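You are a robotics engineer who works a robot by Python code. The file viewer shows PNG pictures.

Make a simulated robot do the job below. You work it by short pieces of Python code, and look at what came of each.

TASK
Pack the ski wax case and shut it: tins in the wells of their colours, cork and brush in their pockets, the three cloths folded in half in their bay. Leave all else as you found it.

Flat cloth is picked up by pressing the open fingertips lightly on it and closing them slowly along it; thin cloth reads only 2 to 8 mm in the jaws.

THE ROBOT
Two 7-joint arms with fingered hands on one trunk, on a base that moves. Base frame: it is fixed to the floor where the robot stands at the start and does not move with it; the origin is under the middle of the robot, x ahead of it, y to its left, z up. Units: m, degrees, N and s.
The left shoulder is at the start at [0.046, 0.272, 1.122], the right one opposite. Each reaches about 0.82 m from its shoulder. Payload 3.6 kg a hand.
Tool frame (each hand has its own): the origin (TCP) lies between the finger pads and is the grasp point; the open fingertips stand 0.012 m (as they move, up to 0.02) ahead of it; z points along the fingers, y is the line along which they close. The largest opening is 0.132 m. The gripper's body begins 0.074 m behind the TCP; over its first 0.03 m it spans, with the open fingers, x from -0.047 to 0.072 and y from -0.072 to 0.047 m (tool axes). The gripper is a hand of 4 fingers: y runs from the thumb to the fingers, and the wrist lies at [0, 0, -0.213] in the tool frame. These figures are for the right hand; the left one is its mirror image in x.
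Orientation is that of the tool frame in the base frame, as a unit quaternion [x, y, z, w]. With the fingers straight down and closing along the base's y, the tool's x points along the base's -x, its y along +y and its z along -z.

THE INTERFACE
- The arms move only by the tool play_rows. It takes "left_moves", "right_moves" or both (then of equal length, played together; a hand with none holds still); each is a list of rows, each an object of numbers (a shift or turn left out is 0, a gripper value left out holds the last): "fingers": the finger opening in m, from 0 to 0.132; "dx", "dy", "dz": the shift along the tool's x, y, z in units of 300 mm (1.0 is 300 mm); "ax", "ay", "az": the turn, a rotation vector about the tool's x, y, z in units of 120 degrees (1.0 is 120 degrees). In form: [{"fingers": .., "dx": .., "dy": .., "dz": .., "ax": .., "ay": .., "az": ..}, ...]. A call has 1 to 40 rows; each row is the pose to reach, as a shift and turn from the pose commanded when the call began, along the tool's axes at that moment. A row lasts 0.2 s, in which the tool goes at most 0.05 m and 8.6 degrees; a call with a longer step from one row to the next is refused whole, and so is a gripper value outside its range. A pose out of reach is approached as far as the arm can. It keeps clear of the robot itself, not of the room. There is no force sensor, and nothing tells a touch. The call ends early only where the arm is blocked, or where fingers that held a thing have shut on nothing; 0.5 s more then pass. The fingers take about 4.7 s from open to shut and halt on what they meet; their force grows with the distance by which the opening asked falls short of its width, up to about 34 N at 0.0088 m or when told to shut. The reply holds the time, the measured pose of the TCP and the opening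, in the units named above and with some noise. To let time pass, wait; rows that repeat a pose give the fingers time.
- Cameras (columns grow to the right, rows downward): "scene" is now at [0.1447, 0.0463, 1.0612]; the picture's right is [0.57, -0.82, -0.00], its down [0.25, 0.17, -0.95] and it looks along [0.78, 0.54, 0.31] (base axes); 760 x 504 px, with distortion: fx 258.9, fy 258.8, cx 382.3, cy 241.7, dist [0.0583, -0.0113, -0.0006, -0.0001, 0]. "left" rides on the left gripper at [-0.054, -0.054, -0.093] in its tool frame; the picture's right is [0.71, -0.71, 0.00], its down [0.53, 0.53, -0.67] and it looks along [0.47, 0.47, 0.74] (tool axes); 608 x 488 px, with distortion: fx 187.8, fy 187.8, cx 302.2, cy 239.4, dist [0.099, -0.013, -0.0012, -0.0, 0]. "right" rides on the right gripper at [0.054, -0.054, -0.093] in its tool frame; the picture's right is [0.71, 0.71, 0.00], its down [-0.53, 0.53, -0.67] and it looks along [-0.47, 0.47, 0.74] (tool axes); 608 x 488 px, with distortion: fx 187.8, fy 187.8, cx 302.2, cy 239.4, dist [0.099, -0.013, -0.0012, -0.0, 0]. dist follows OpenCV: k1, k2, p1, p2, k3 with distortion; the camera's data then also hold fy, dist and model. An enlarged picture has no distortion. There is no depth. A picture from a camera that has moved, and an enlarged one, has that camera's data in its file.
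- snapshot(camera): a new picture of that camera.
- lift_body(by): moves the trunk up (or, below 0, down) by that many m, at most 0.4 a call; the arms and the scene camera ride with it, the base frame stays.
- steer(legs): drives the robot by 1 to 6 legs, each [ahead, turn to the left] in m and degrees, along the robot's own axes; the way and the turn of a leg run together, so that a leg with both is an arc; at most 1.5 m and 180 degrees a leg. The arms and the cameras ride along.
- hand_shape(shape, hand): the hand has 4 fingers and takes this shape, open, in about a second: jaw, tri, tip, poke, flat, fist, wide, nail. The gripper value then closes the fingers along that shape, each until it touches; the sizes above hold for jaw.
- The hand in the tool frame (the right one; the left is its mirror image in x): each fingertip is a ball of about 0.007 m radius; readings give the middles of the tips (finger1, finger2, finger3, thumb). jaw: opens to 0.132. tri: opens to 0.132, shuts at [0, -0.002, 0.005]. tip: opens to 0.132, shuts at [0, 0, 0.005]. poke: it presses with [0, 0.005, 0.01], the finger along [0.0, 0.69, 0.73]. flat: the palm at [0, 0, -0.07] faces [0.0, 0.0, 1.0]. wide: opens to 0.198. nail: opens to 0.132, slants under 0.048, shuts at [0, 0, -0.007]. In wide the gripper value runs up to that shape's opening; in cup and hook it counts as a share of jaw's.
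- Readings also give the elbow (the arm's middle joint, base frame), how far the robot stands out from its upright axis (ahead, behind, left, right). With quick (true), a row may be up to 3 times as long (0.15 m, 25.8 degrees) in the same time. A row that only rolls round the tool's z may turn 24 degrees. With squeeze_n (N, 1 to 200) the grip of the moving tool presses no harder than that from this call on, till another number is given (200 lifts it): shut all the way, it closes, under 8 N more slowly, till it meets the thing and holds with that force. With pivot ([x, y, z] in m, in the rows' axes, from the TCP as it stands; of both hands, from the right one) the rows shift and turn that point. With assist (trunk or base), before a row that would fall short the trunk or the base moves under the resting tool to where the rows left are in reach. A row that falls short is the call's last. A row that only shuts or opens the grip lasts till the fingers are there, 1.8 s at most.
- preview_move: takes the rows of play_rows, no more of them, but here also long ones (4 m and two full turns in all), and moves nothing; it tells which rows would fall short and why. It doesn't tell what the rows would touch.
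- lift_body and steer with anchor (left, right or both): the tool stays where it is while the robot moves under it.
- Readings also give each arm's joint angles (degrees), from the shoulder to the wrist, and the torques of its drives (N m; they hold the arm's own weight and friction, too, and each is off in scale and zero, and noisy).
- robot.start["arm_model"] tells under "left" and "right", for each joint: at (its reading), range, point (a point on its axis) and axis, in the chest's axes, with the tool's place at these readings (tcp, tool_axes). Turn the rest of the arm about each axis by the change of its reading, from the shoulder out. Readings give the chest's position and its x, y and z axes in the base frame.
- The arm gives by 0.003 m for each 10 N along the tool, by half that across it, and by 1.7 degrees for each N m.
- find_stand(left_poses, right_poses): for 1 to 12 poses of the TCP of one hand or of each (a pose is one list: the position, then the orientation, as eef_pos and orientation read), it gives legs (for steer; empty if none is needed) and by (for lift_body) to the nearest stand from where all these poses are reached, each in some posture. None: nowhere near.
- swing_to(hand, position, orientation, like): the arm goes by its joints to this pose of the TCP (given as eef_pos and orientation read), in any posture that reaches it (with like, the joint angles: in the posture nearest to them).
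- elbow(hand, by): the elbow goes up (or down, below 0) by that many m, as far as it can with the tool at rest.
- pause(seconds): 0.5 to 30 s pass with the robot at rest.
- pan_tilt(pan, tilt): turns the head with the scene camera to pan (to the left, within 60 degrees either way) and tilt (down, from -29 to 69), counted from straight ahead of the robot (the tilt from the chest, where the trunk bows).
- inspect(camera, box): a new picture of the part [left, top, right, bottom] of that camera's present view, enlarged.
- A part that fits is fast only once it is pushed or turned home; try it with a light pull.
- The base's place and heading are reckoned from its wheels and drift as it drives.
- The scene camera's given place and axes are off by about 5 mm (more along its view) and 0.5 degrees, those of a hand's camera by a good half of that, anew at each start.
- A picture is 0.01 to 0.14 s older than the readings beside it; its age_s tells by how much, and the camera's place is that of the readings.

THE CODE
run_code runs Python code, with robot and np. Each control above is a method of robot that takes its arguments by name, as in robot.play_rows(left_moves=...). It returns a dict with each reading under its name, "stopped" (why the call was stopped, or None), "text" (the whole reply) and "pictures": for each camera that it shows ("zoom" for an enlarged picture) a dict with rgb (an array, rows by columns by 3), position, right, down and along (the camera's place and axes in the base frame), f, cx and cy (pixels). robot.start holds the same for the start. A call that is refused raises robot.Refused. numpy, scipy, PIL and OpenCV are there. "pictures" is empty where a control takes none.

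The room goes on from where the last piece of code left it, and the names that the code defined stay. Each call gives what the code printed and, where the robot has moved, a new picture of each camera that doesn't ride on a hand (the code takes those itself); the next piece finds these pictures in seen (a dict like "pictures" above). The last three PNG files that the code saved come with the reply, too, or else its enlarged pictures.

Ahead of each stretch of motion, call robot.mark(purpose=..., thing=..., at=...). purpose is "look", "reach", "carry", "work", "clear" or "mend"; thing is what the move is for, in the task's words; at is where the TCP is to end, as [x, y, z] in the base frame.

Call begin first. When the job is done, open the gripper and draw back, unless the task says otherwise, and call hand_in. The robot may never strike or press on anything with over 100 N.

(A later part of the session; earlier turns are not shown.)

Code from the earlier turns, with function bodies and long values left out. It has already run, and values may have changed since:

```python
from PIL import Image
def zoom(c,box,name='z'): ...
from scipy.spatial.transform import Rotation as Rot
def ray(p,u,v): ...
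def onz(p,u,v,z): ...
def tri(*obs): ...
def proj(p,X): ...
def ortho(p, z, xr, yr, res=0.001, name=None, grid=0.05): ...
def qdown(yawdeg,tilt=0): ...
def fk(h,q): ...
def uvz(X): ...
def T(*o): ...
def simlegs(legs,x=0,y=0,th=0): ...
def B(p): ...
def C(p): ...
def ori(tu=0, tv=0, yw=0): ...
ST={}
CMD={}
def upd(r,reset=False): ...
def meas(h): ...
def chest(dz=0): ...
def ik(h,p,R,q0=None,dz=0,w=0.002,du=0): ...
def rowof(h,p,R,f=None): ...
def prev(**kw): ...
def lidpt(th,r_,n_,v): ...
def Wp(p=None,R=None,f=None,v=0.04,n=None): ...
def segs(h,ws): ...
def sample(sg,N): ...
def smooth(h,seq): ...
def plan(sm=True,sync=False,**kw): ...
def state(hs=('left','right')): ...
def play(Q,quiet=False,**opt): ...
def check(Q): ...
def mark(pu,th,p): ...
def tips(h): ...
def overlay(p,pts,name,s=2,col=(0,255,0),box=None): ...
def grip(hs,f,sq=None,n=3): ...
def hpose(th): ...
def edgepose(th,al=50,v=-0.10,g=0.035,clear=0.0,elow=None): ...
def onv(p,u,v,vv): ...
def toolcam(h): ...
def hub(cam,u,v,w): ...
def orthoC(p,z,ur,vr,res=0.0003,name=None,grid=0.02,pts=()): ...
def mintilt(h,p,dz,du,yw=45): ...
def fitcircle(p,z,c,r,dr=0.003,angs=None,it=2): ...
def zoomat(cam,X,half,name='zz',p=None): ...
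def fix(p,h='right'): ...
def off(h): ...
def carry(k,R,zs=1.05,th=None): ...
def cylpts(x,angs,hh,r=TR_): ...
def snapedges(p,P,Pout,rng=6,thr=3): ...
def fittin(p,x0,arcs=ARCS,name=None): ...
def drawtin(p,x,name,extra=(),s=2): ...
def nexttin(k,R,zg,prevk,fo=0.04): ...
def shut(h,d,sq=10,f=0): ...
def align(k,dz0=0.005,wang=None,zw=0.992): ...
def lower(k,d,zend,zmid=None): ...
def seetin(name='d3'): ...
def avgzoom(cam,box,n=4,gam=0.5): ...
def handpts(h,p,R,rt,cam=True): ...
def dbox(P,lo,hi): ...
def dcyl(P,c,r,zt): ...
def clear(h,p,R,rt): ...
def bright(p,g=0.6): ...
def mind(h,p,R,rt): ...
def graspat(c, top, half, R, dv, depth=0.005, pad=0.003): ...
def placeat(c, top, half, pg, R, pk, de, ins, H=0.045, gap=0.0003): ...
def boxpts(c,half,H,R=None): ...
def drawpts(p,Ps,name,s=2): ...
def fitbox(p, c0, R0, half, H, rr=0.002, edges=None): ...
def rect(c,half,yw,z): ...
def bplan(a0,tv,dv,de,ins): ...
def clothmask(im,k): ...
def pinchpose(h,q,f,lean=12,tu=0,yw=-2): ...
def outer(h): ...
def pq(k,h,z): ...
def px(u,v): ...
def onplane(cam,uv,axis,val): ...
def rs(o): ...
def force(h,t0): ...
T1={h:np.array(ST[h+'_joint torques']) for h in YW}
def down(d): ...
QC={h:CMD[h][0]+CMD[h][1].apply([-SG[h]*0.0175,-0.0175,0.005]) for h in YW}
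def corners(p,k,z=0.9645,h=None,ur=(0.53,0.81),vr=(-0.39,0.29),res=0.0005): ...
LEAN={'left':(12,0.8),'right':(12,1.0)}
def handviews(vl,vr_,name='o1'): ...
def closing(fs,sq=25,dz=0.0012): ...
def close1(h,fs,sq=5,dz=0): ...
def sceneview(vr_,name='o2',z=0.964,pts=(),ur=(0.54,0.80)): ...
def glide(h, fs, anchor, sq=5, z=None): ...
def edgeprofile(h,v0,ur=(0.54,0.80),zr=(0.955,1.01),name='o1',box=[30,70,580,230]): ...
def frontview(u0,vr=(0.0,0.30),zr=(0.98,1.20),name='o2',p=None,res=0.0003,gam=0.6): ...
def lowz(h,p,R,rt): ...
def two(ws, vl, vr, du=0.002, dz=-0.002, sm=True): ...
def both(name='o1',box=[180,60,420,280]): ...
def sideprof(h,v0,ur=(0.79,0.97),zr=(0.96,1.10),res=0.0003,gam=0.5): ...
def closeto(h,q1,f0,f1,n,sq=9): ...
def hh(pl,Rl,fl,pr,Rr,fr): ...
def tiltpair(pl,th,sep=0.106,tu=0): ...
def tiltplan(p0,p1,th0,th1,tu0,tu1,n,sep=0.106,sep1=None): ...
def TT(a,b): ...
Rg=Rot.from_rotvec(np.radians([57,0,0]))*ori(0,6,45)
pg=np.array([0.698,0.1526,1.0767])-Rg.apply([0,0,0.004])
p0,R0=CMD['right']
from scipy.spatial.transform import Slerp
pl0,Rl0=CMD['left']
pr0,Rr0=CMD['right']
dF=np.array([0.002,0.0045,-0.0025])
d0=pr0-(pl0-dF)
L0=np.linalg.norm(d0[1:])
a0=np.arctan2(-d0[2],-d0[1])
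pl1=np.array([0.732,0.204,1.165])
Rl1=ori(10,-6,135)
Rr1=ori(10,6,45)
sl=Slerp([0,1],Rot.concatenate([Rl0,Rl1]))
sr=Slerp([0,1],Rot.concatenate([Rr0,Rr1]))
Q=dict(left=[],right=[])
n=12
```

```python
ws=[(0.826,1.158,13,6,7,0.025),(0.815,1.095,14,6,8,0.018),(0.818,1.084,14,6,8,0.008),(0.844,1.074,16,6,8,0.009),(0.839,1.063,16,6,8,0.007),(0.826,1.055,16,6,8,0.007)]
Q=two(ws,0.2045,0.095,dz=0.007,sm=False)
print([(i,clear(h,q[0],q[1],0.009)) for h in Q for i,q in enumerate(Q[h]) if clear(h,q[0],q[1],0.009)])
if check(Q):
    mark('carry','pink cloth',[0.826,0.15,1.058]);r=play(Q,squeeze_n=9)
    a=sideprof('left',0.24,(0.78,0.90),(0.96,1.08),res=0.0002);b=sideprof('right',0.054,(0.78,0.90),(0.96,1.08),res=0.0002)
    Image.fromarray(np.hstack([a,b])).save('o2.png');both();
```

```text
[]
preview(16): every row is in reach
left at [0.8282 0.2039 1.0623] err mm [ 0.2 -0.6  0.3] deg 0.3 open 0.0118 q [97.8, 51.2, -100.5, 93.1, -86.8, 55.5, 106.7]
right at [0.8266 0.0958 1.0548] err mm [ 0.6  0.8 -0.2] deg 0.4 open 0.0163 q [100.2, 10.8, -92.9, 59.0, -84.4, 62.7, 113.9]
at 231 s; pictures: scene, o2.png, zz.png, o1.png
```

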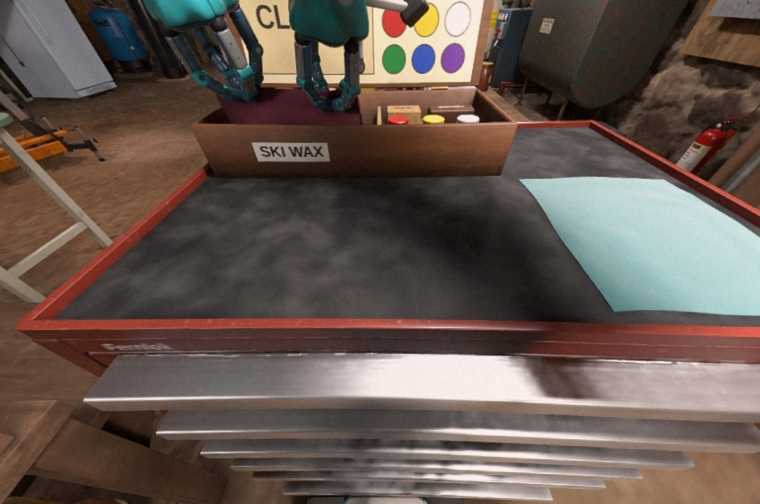

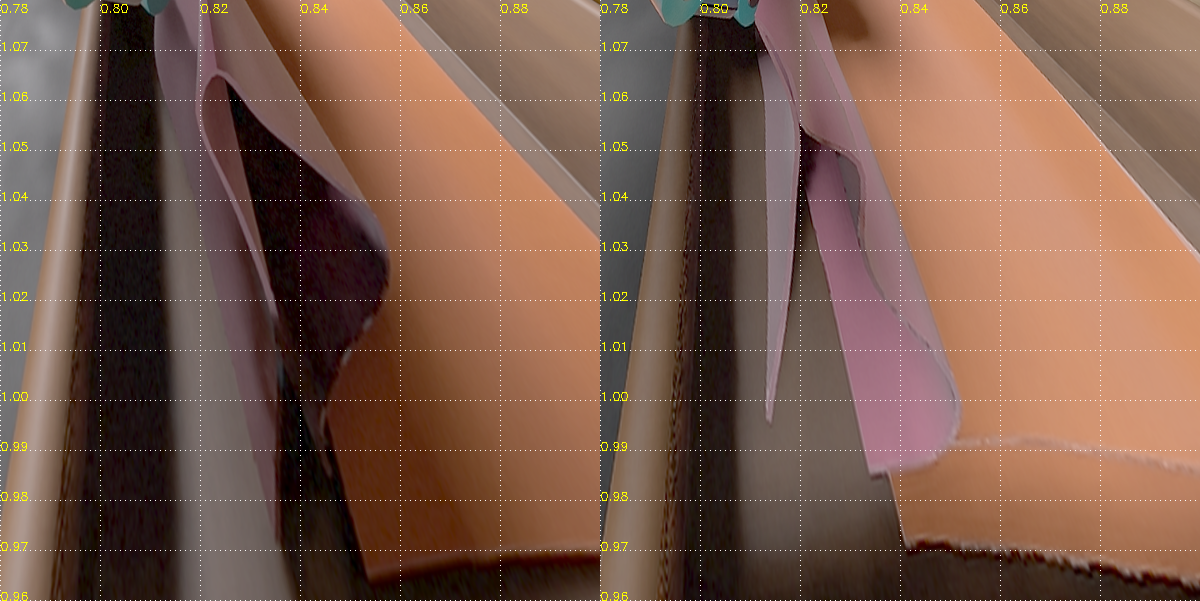

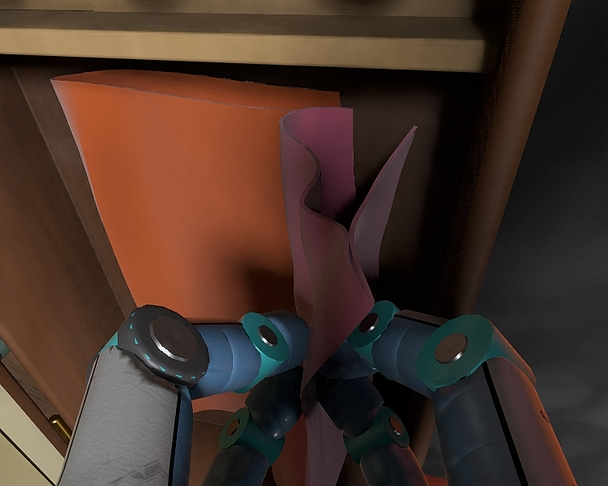

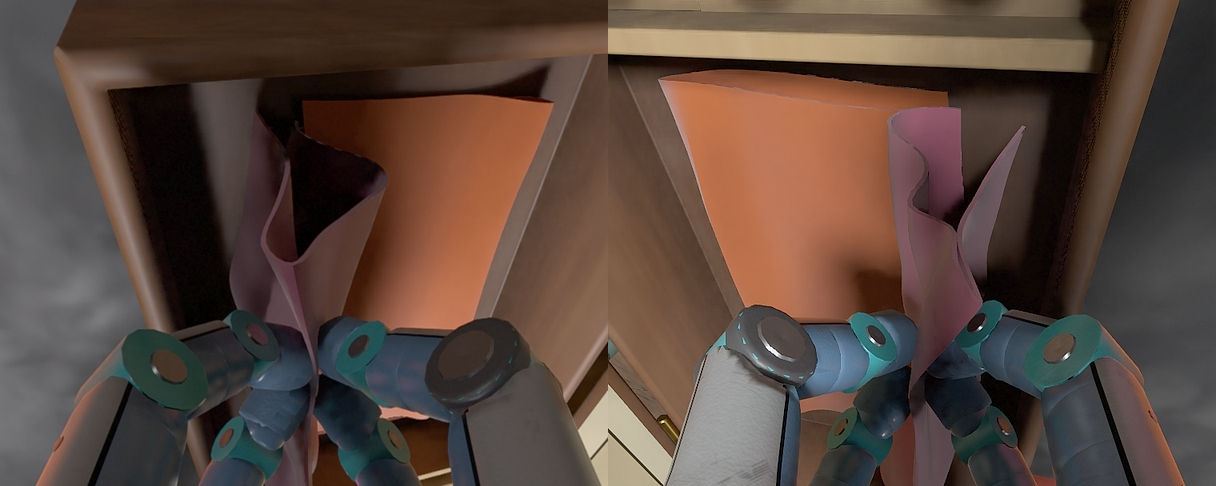

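```python
ws=[(0.852,1.053,18,5,9,0.010),(0.866,1.042,20,4,10,0.010)]
Q=two(ws,0.2045,0.095,dz=0.008,sm=False)
print([(i,clear(h,q[0],q[1],0.009)) for h in Q for i,q in enumerate(Q[h]) if clear(h,q[0],q[1],0.009)])
if check(Q):
    mark('carry','pink cloth',[0.915,0.15,1.0]);r=play(Q,squeeze_n=9)
    a=sideprof('left',0.24,(0.80,0.92),(0.96,1.08),res=0.0002);b=sideprof('right',0.056,(0.80,0.92),(0.96,1.08),res=0.0002)
    Image.fromarray(np.hstack([a,b])).save('o2.png');both();
```

```text
[]
preview(5): every row is in reach
left at [0.8681 0.2044 1.0505] err mm [ 0.1 -0.1  0.5] deg 0.3 open 0.0118 q [96.1, 46.5, -101.1, 84.8, -90.1, 53.7, 104.8]
right at [0.8656 0.0963 1.0425] err mm [-0.4  1.3  0.5] deg 0.5 open 0.0163 q [97.5, 7.6, -93.3, 49.5, -86.3, 58.3, 108.3]
at 232 s; pictures: scene, o2.png, zz.png, o1.png
```

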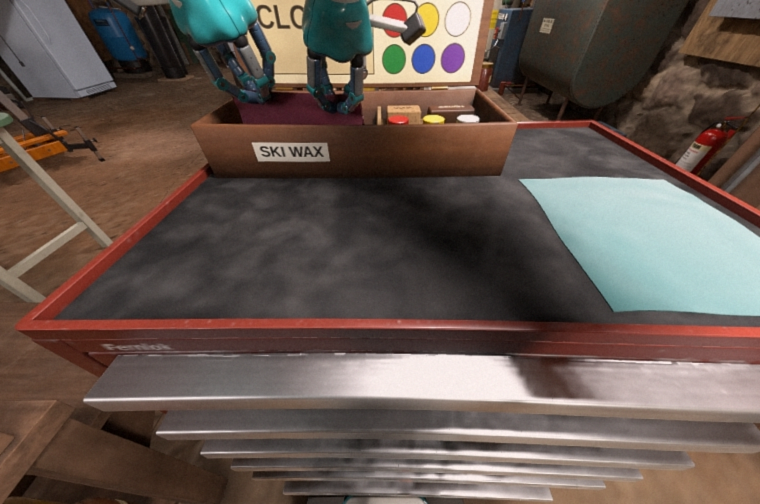

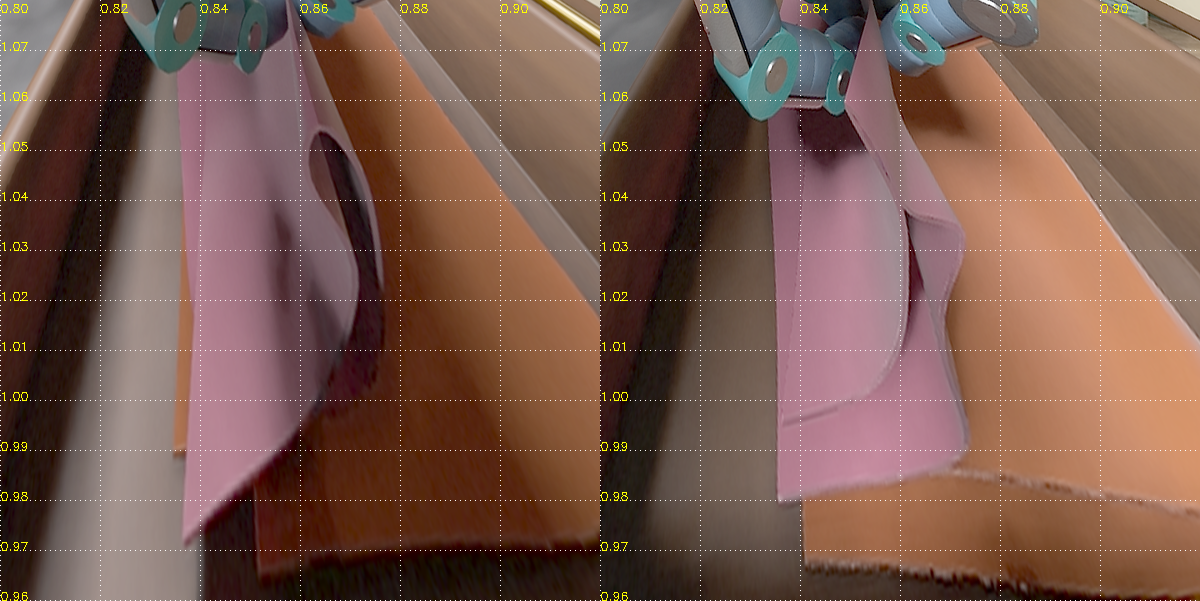

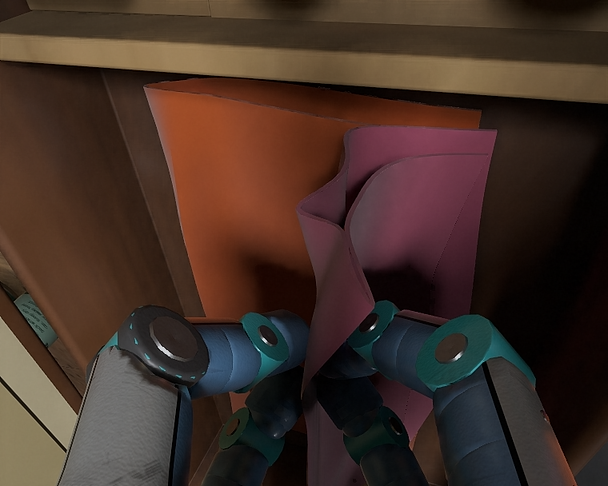

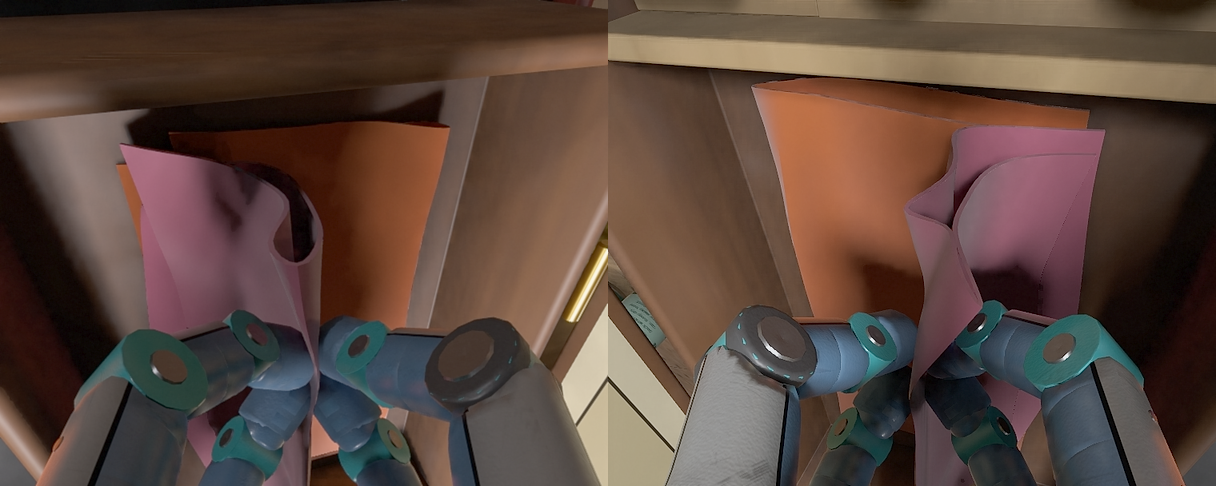

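```python
Q=plan(sync=True,left=[Wp([0.893,0.2045,1.028],ori(22,-3,135),v=0.012),Wp([0.912,0.2045,1.008],ori(23,-1,135),v=0.012),Wp([0.922,0.2045,0.997],ori(24,0,135),v=0.008)],
 right=[Wp([0.887,0.0955,1.024],ori(23,12,45),v=0.012),Wp([0.903,0.0955,1.008],ori(25,13,45),v=0.012),Wp([0.912,0.0955,0.999],ori(26,13,45),v=0.008)])
print([(i,clear(h,q[0],q[1],0.009)) for h in Q for i,q in enumerate(Q[h]) if clear(h,q[0],q[1],0.009)])
if check(Q):
    mark('carry','pink cloth',[0.917,0.15,0.998]);r=play(Q,squeeze_n=9)
    both(box=[150,20,470,280]);
```

```text
[]
preview(9): every row is in reach
left at [0.9223 0.2041 0.9973] err mm [ 0.3 -0.4  0.3] deg 0.2 open 0.0118 q [90.4, 35.7, -102.5, 67.1, -93.9, 50.2, 100.4]
right at [0.9121 0.0968 0.9996] err mm [0.1 1.3 0.6] deg 0.7 open 0.0163 q [90.7, -0.3, -93.2, 31.1, -88.0, 49.6, 97.9]
at 234 s; pictures: scene, zz.png, o1.png
```

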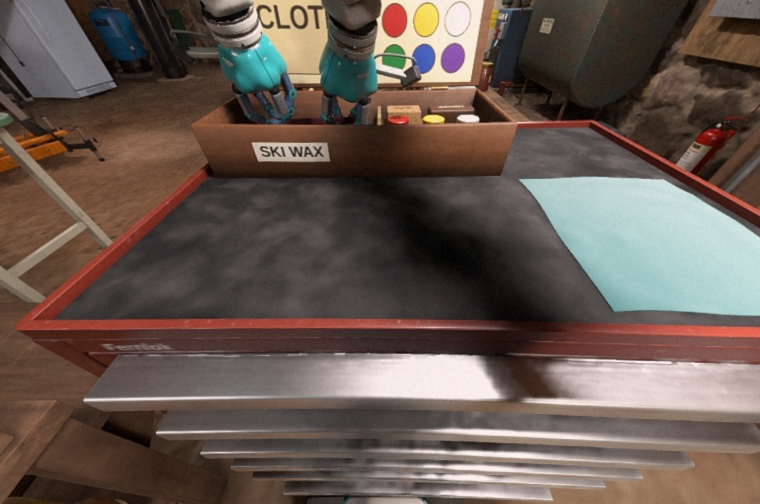

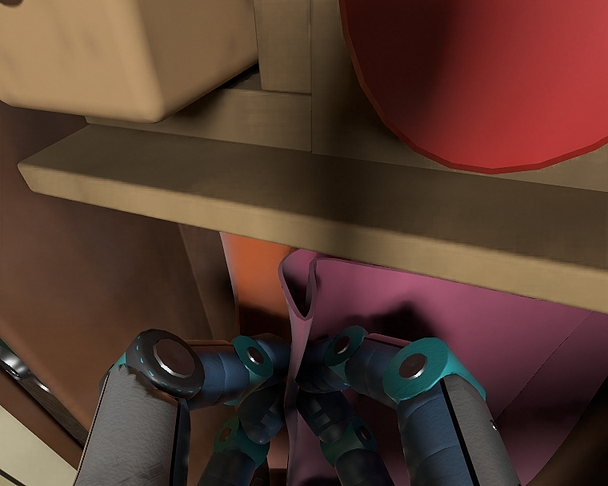

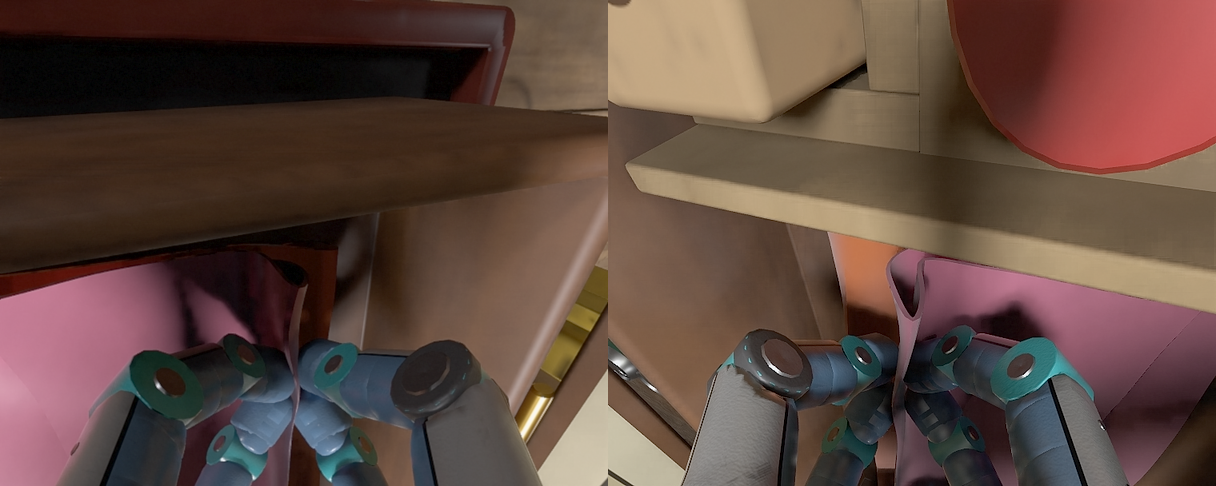

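```python
pl,Rl=CMD['left'];pr,Rr=CMD['right']
Q=plan(sync=True,left=[Wp([0.929,0.202,1.0],Rl,0.03,n=4),Wp([0.932,0.202,1.028],Rl,0.03,v=0.012),Wp([0.895,0.195,1.09],ori(18,-3,135),0.04,v=0.03)],
 right=[Wp([0.925,0.0975,1.003],ori(28,14,45),0.03,n=4),Wp([0.929,0.0975,1.03],ori(28,14,45),0.03,v=0.012),Wp([0.89,0.085,1.09],ori(22,11,45),0.04,v=0.03)])
print([(h,i,clear(h,q[0],q[1],max(q[2],0.004)/2+0.007)) for h in Q for i,q in enumerate(Q[h]) if clear(h,q[0],q[1],max(q[2],0.004)/2+0.007)])
def bayview():
    la=fix(avgzoom('left',[120,20,500,300],2,0.6),'left');ra=fix(avgzoom('right',[120,20,500,300],2,0.6))
    a=orthoC(la,0.979,(0.78,0.99),(0.02,0.28),0.0004,None,0.02,[]);b=orthoC(ra,0.979,(0.78,0.99),(0.02,0.28),0.0004,None,0.02,[])
    Image.fromarray(np.hstack([a,b])).save('o2.png');Image.fromarray(np.hstack([la['rgb'],ra['rgb']])).save('o1.png')
if check(Q):
    mark('clear','pink cloth',[0.89,0.14,1.09]);r=play(Q);bayview()
```

```text
[('left', 5, {'left': np.float64(11.9)}), ('left', 6, {'left': np.float64(11.4)}), ('left', 7, {'back': np.float64(11.6), 'left': np.float64(11.3)}), ('right', 4, {'div': np.float64(11.6)}), ('right', 5, {'div': np.float64(10.7)}), ('right', 6, {'div': np.float64(10.4)})]
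preview(13): every row is in reach
left at [0.8948 0.1944 1.0898] err mm [-0.2 -0.6 -0.2] deg 0.2 open 0.0392 q [98.7, 42.0, -98.4, 73.0, -81.6, 60.6, 95.2]
right at [0.8898 0.0864 1.0901] err mm [-0.2  1.4  0.1] deg 0.5 open 0.0398 q [100.2, 9.5, -90.6, 46.4, -84.5, 60.3, 103.5]
at 237 s; pictures: scene, zz.png, o2.png, o1.png
```

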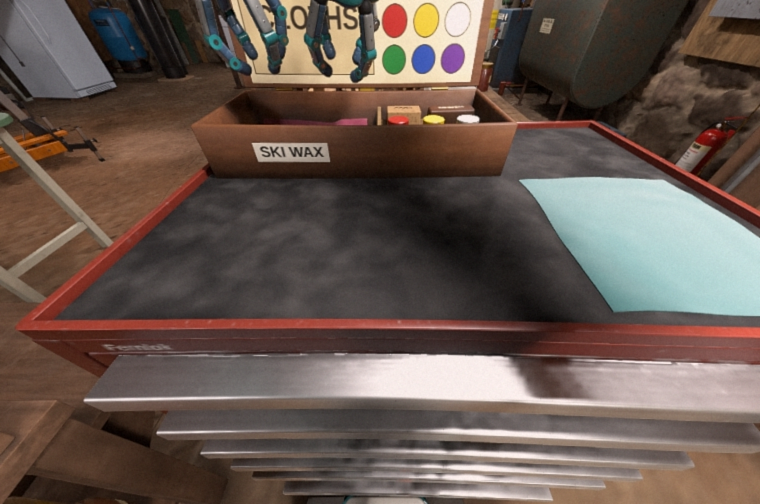

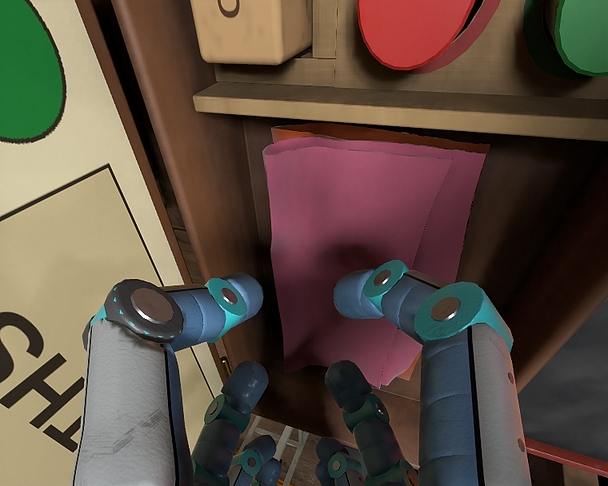

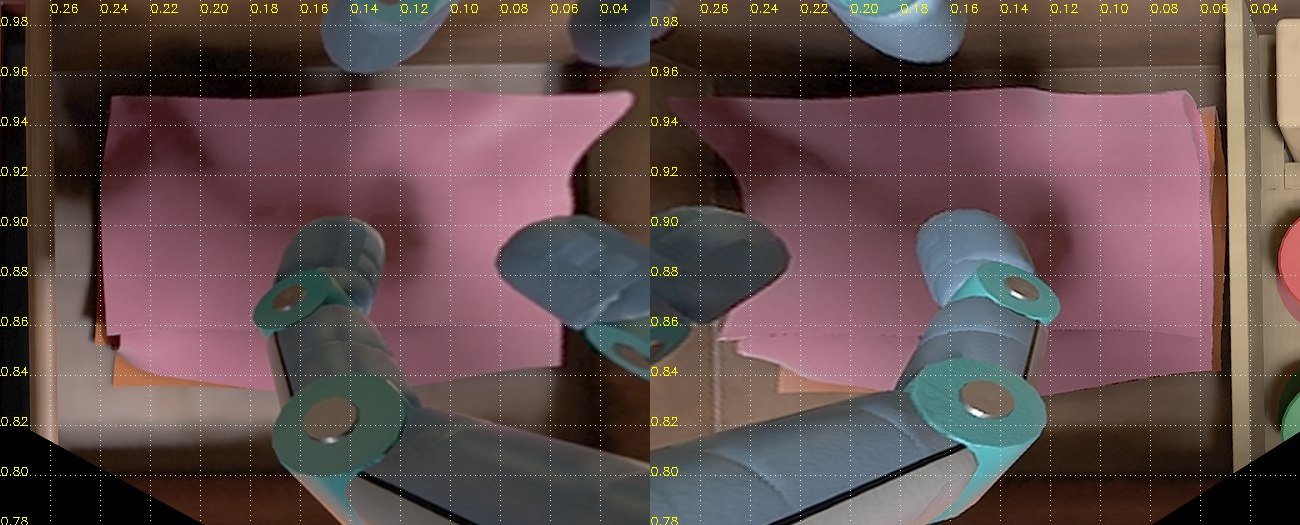

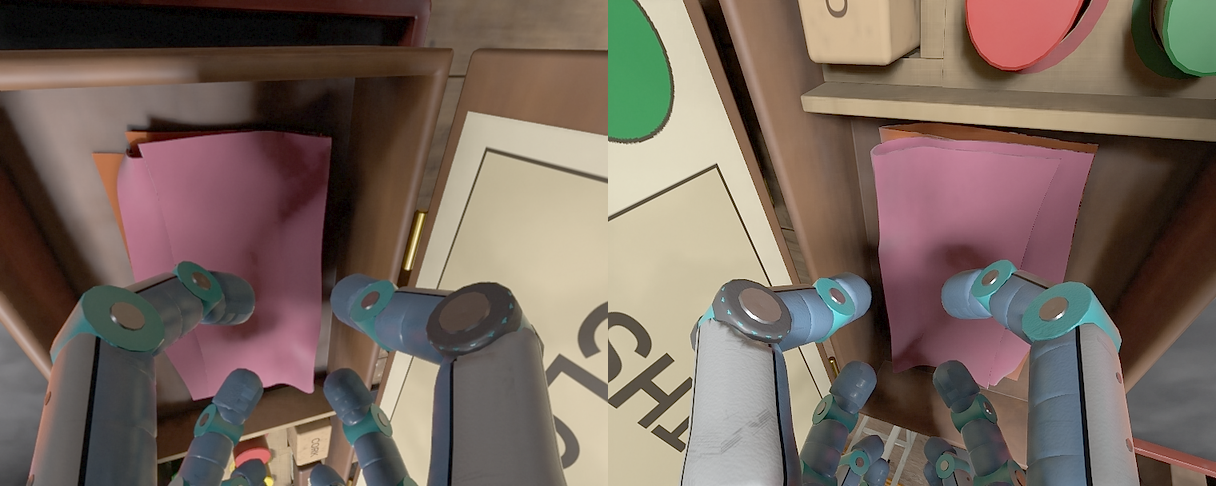

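```python
la=avgzoom('left',[195,90,275,160],3,0.6);Image.fromarray(la['rgb']).save('o1.png')
sceneview((-0.40,-0.12),'o2');
```

```text
at 237 s; pictures: o1.png, zz.png, o2.png
```

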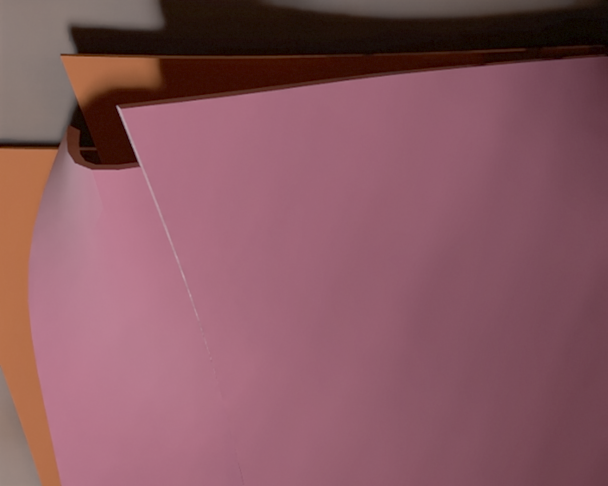

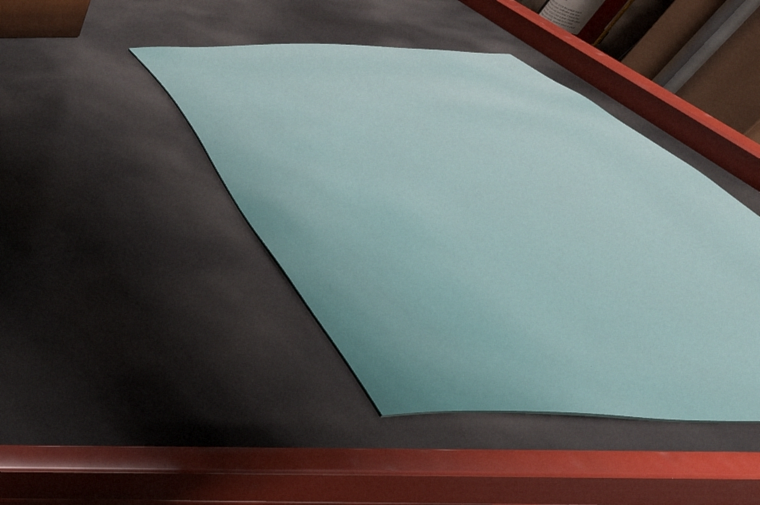

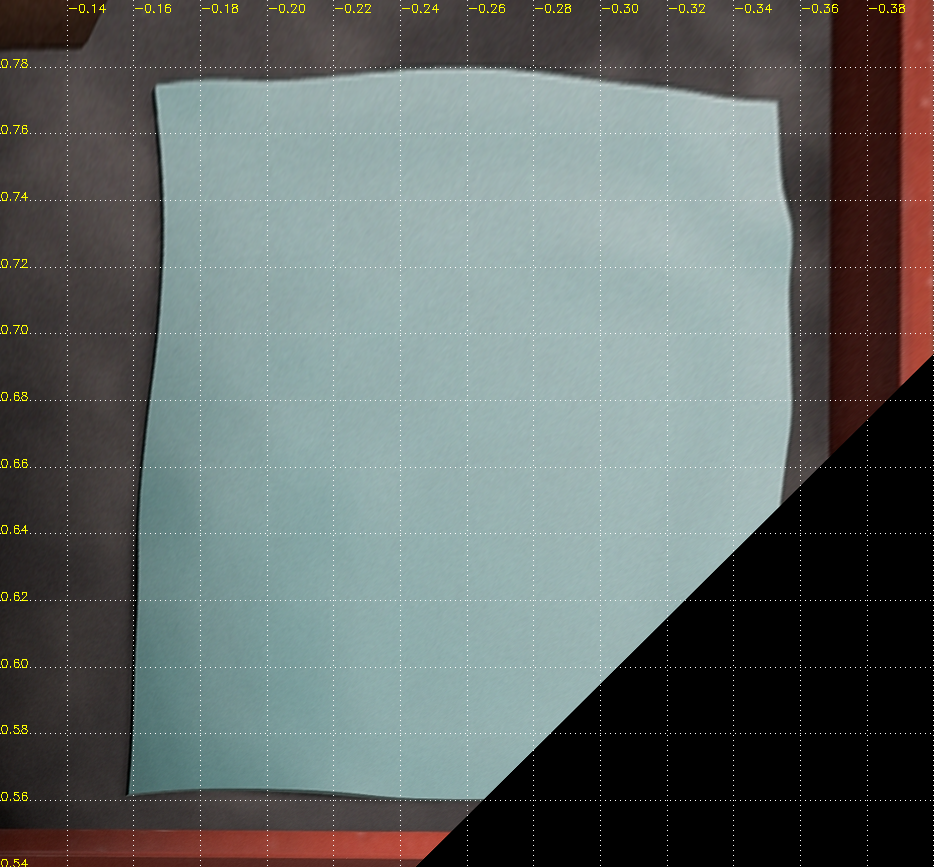

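```python
q0=[93.0, 21.2, -95.7, 93.8, -87.4, 57.2, 132.4]
for ln,tu in [(10,0),(14,0),(18,0),(14,6),(18,6),(22,0)]:
    for f in (0.05,0.004):
        p,R=pinchpose('left',[0.665,-0.19,0.9695],f,ln,tu);print(ln,tu,f,np.round(p,3),ik('left',p,R,q0))
p,R=pinchpose('right',[0.661,-0.314,0.968],0.104,7,-0.5);print(p,ik('right',p,R,[90.2, 38.4, -97.7, 107.2, -89.0, 62.2, 132.2]),lowz('right',p,R,0.059))
p,R=pinchpose('right',[0.661,-0.314,0.968],0.004,10,-0.5);print(p,ik('right',p,R,[90.2, 38.4, -97.7, 107.2, -89.0, 62.2, 132.2]),lowz('right',p,R,0.009))
P,rad=handpts('right',p,R,0.009);print(np.round(P[(P[:,1]-rad)<-0.36],3))
```

```text
10 0 0.05 [ 0.664 -0.211  0.978] (array([ 96., -23., -86.,  30., -78.,  68., 111.]), np.float64(0.0), np.float64(0.0))
10 0 0.004 [ 0.665 -0.195  0.976] (array([ 95., -17., -88.,  41., -79.,  66., 116.]), np.float64(0.0), np.float64(0.0))
14 0 0.05 [ 0.664 -0.211  0.98 ] (array([ 95., -17., -87.,  41., -79.,  63., 116.]), np.float64(0.0), np.float64(0.0))
14 0 0.004 [ 0.665 -0.195  0.976] (array([ 94., -12., -88.,  48., -81.,  62., 119.]), np.float64(0.0), np.float64(0.0))
18 0 0.05 [ 0.664 -0.21   0.981] (array([ 93., -13., -87.,  48., -81.,  59., 119.]), np.float64(0.0), np.float64(0.0))
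18 0 0.004 [ 0.665 -0.195  0.976] (array([ 93.,  -9., -88.,  54., -82.,  57., 121.]), np.float64(0.0), np.float64(0.0))
14 6 0.05 [ 0.663 -0.211  0.98 ] (array([ 97., -15., -90.,  49., -85.,  59., 125.]), np.float64(0.0), np.float64(0.0))
14 6 0.004 [ 0.664 -0.195  0.976] (array([ 96., -11., -91.,  55., -86.,  58., 128.]), np.float64(0.0), np.float64(0.0))
18 6 0.05 [ 0.663 -0.21   0.981] (array([ 96., -11., -91.,  55., -87.,  55., 128.]), np.float64(0.0), np.float64(0.0))
18 6 0.004 [ 0.664 -0.195  0.976] (array([ 95.,  -8., -92.,  60., -88.,  54., 130.]), np.float64(0.0), np.float64(0.0))
22 0 0.05 [ 0.664 -0.209  0.983] (array([ 92.,  -9., -87.,  54., -82.,  54., 121.]), np.float64(0.0), np.float64(0.0))
22 0 0.004 [ 0.665 -0.194  0.977] (array([ 91.,  -6., -88.,  59., -84.,  53., 123.]), np.float64(0.0), np.float64(0.0))
[ 0.66252165 -0.27322546  0.97803101] (array([  83.,   75., -102.,  118.,  -88.,   55.,  103.]), np.float64(0.0), np.float64(0.0)) 0.9605
[ 0.66127033 -0.3086046   0.97402632] (array([  80.,   81., -102.,  116.,  -84.,   53.,   93.]), np.float64(0.0), np.float64(0.0)) 0.9609
[[ 0.662 -0.327  1.077]
 [ 0.662 -0.331  1.102]
 [ 0.663 -0.336  1.132]
 [ 0.663 -0.342  1.161]
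 [ 0.663 -0.346  1.184]
 [ 0.659 -0.41   1.06 ]]
at 237 s; pictures: none, as the robot has not moved
```

```python
QC['right']=np.array([0.660,-0.314,0.978]);LEAN['right']=(7,-0.5)
pr,Rr=pinchpose('right',QC['right'],0.104,*LEAN['right'])
LEAN['left']=(15,0);pl,Rl=pinchpose('left',[0.665,-0.10,1.02],0.05,*LEAN['left'])
Q=plan(left=[Wp([0.76,0.08,1.09],ori(8,-8,134),0.045,v=0.03),Wp(pl,Rl,0.05,v=0.025)],right=[Wp([0.75,-0.09,1.09],ori(8,8,44),0.075,v=0.035),Wp(pr+[0.008,0.01,0.04],Rr,0.10,v=0.03),Wp(pr,Rr,0.104,v=0.012)])
print([(h,i,clear(h,q[0],q[1],max(q[2],0.004)/2+0.007)) for h in Q for i,q in enumerate(Q[h]) if clear(h,q[0],q[1],max(q[2],0.004)/2+0.007)],min(hh(*a,*b) for a,b in zip(Q['left'],Q['right'])))
if check(Q):
    mark('reach','teal cloth',pr);r=play(Q)
    T1['right']=np.array(ST['right_joint torques'])
    print(np.round(tips('right'),4).tolist())
    Rn=robot.snapshot(camera='right')['pictures']['right'];orthoC(bright(fix(Rn),0.8),0.9645,(0.54,0.80),(-0.39,-0.15),0.0003,'o1',0.02,[t[:2] for t in tips('right')]);
```

```text
[] 25.9
preview(19): every row is in reach
left at [ 0.6638 -0.1212  1.0296] err mm [-0.4 -0.6 -1.1] deg 0.3 open 0.0486 q [100.7, 7.9, -91.4, 77.4, -77.1, 57.3, 129.0]
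right at [ 0.6621 -0.2728  0.9903] err mm [0.6 0.5 2.3] deg 0.6 open 0.1032 q [85.6, 75.6, -102.6, 118.7, -86.1, 56.6, 103.2]
[[0.6192, -0.3115, 0.9809], [0.6228, -0.2303, 0.9908], [0.7041, -0.2332, 0.9893], [0.7017, -0.3144, 0.9798]]
at 241 s; pictures: scene, o1.png
```

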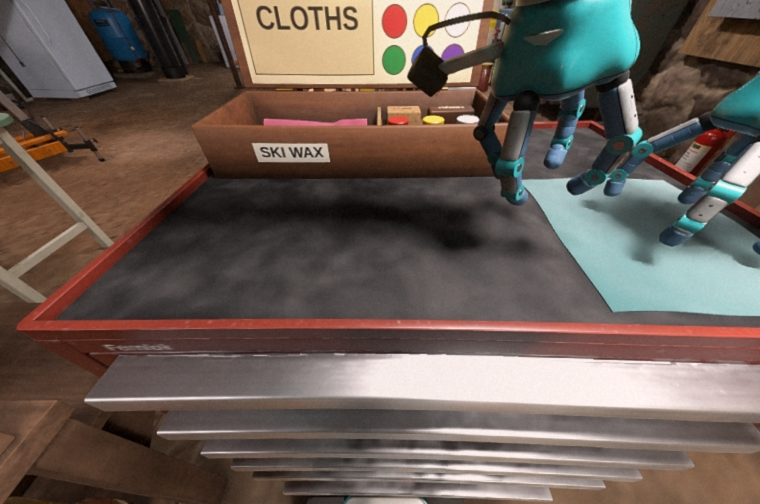

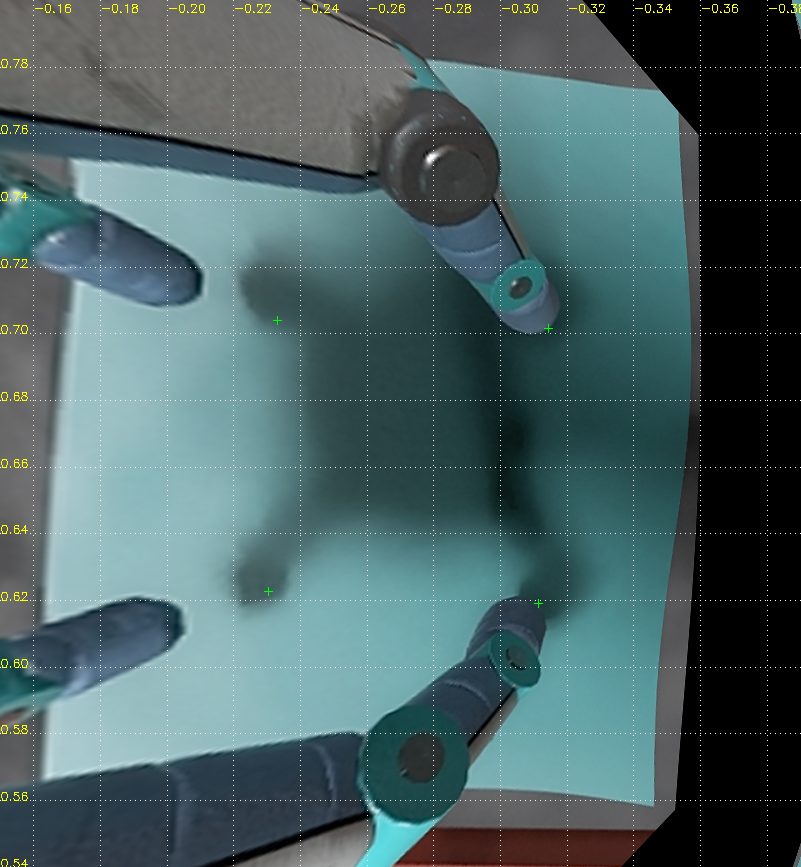

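```python
LEAN['right']=(7,0.2)
mark('reach','teal cloth',pinchpose('right',[0.660,-0.314,0.967],0.004,*LEAN['right'])[0])
close1('right',[0.104]*3,sq=9,dz=0.011)
```

```text
right at [ 0.6616 -0.2732  0.9793] err mm [0.2 0.  2.3] deg 0.3 open 0.1032 q [84.3, 75.1, -103.0, 118.9, -88.8, 54.9, 104.6]
[[0.619, -0.312, 0.9691], [0.6222, -0.2307, 0.9792], [0.7036, -0.2336, 0.979], [0.7014, -0.3148, 0.9695]] [-0.6 -1.1  1. ] [[0.0583, 0.0, 0.0055], [0.0001, 0.0577, 0.0052], [-0.0575, 0.0002, 0.005], [-0.0002, -0.0582, 0.0048]]
at 242 s; pictures: scene
```

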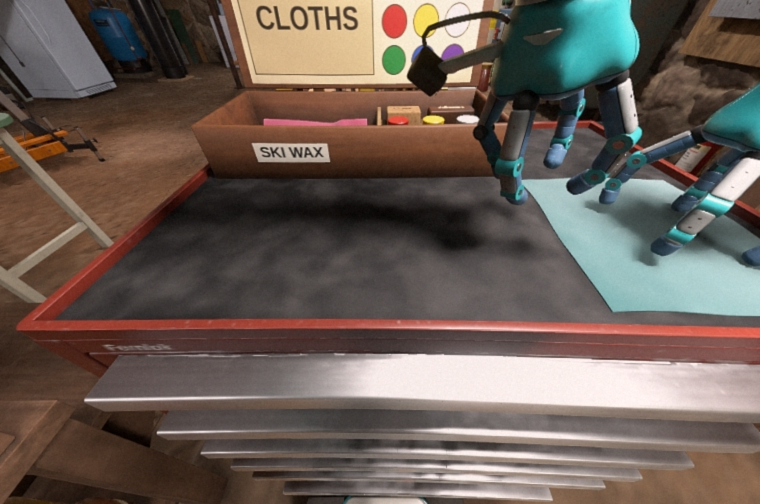

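```python
Rz=avgzoom('right',[190,130,410,280],3,0.7)
Rn=robot.snapshot(camera='right')['pictures']['right'];orthoC(bright(fix(Rn),0.8),0.9645,(0.54,0.80),(-0.39,-0.15),0.0003,'o1',0.02,[t[:2] for t in tips('right')]);
```

```text
at 242 s; pictures: zz.png, o1.png
```

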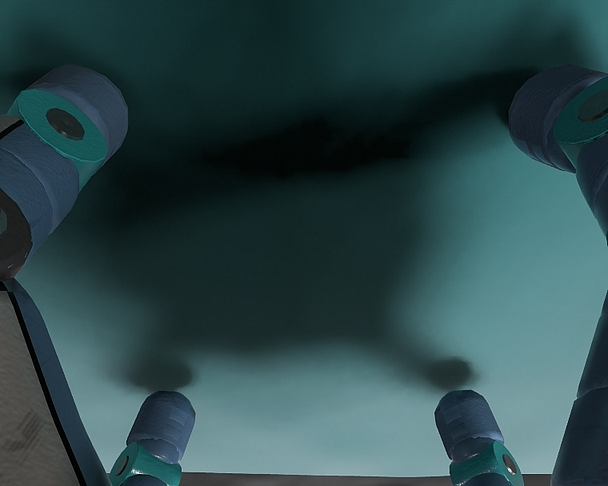

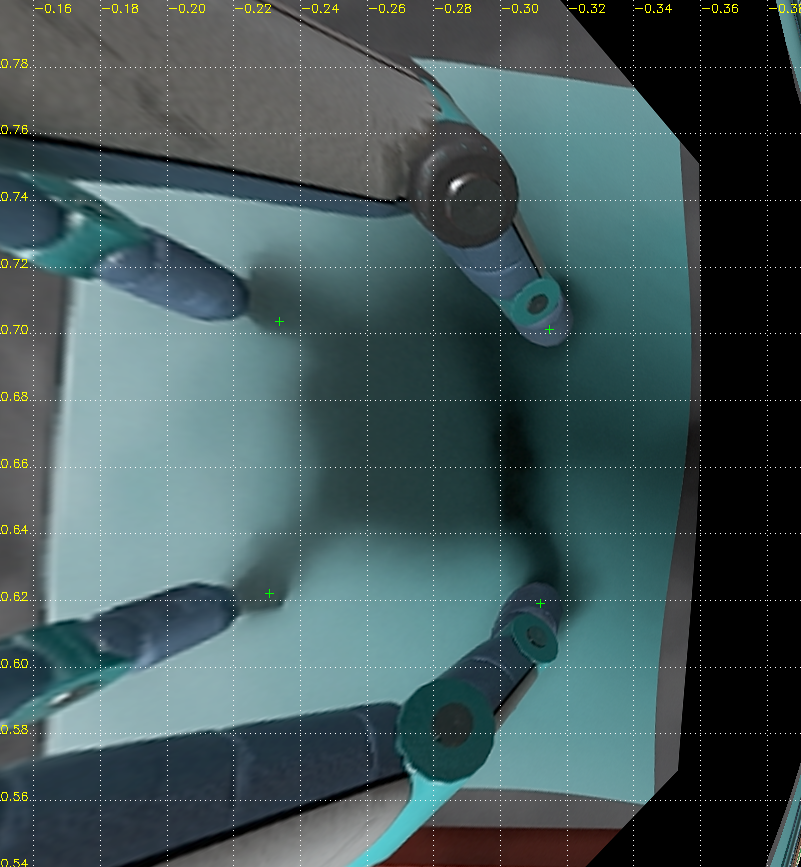

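```python
QC['right'][2]-=0.0008
close1('right',[0.104]+list(np.linspace(0.1,0.064,10)),sq=9)
def rightview(vr=(-0.39,-0.15),v0=-0.35):
    g=sideprof('right',v0,(0.56,0.79),(0.955,1.01),res=0.0002,gam=0.8);Image.fromarray(g).save('o2.png')
    Rn=robot.snapshot(camera='right')['pictures']['right'];orthoC(bright(fix(Rn),0.8),0.9645,(0.54,0.80),vr,0.0003,'o1',0.02,[t[:2] for t in tips('right')])
rightview()
```

```text
right at [ 0.6615 -0.2873  0.9772] err mm [0.5 0.  2.7] deg 0.3 open 0.0616 q [83.5, 77.0, -103.2, 118.4, -88.4, 54.6, 101.9]
[[0.6353, -0.311, 0.9691], [0.6372, -0.2599, 0.9754], [0.6886, -0.2631, 0.975], [0.6867, -0.3136, 0.9692]] [0.2 0.1 1.1] [[0.0359, -0.0002, 0.0052], [-0.0005, 0.0363, 0.0049], [-0.036, -0.001, 0.0051], [-0.0001, -0.037, 0.0049]]
at 245 s; pictures: scene, zz.png, o2.png, o1.png
```

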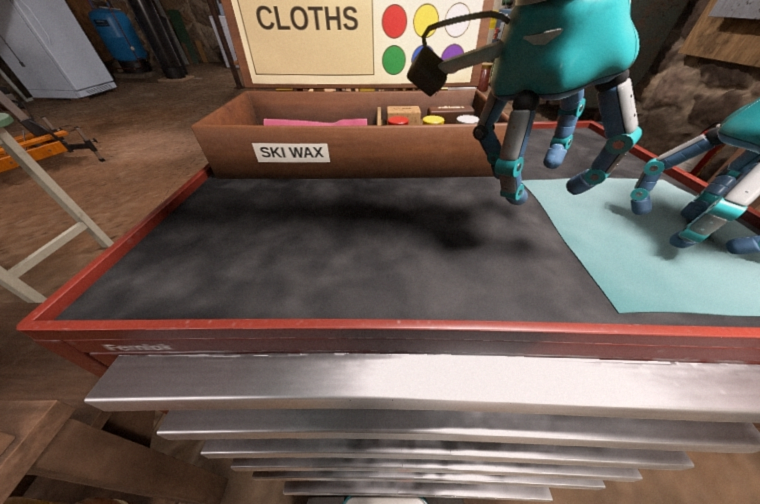

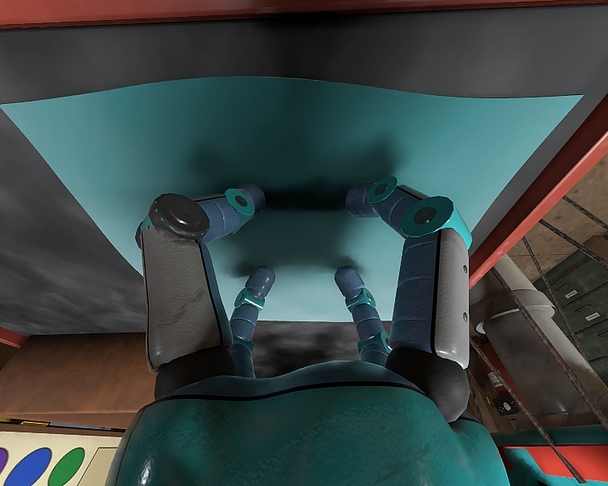

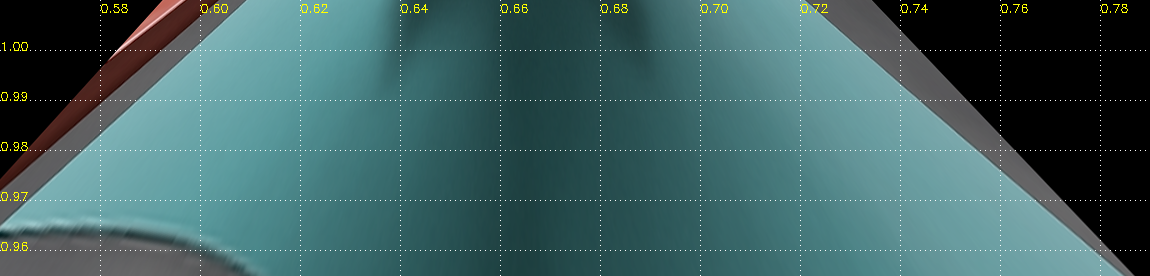

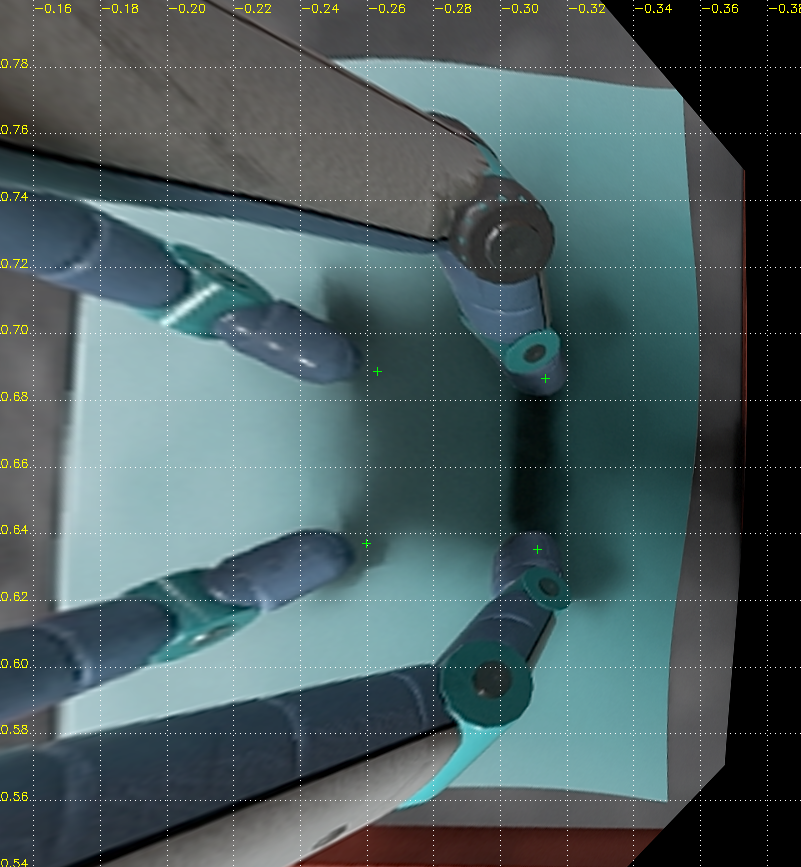

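```python
mark('mend','teal cloth',pinchpose('right',[0.660,-0.316,0.967],0.104,3.3,0)[0])
p0,R0=CMD['right'];LEAN['right']=(3.2,0.0);QC['right']=np.array([0.660,-0.316,0.9668])
p1,R1=pinchpose('right',QC['right'],0.106,*LEAN['right'])
Q=plan(sm=False,right=[Wp(p0+[0,0,0.008],R0,0.064,n=2),Wp(p1+[0,0,0.008],R1,0.106,n=8),Wp(p1,R1,0.106,n=3)])
print(min(hh(*CMD['left'],0.05,*q) for q in Q['right']))
r=play(Q,squeeze_n=9);print(np.round(tips('right'),4).tolist(),force('right',T1['right']))
```

```text
65.2
right at [ 0.662  -0.2737  0.9767] err mm [0.5 0.3 2.5] deg 0.3 open 0.1008 q [86.2, 72.9, -105.0, 118.8, -90.7, 57.0, 107.6]
[[0.6181, -0.3134, 0.97], [0.6211, -0.2302, 0.9743], [0.7063, -0.2323, 0.9743], [0.7029, -0.3167, 0.9699]] [-1.3 -1.6  1.9]
at 248 s; pictures: scene
```

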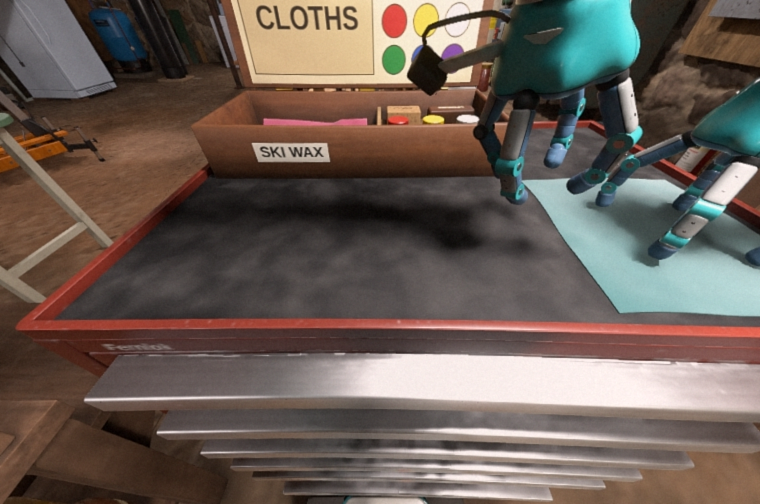

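```python
close1('right',[0.106]*2,sq=9,dz=0.0017)
close1('right',list(np.linspace(0.102,0.082,6)),sq=9)
rightview(v0=-0.357)
```

```text
right at [ 0.6622 -0.2731  0.9759] err mm [0.7 0.9 3.4] deg 0.3 open 0.1008 q [86.1, 72.7, -105.0, 118.7, -90.8, 57.0, 107.7]
[[0.6188, -0.3139, 0.9687], [0.6213, -0.2296, 0.9735], [0.7065, -0.2317, 0.9734], [0.703, -0.3161, 0.9691]] [-0.9 -1.7  3.4] [[0.0598, -0.0004, 0.0051], [0.0002, 0.0595, 0.005], [-0.0605, -0.0003, 0.0046], [-0.0002, -0.0596, 0.0042]]
right at [ 0.6614 -0.2814  0.9757] err mm [0.2 1.  3.7] deg 0.4 open 0.0819 q [85.9, 73.8, -105.1, 118.7, -90.8, 57.2, 106.5]
[[0.627, -0.3137, 0.9693], [0.6288, -0.2472, 0.9715], [0.6953, -0.2489, 0.9724], [0.6949, -0.3164, 0.9686]] [-1.  -1.2  5.4] [[0.0474, -0.0003, 0.0049], [0.0006, 0.047, 0.0061], [-0.0468, 0.0003, 0.0048], [-0.0002, -0.0487, 0.0051]]
at 251 s; pictures: scene, zz.png, o2.png, o1.png
```

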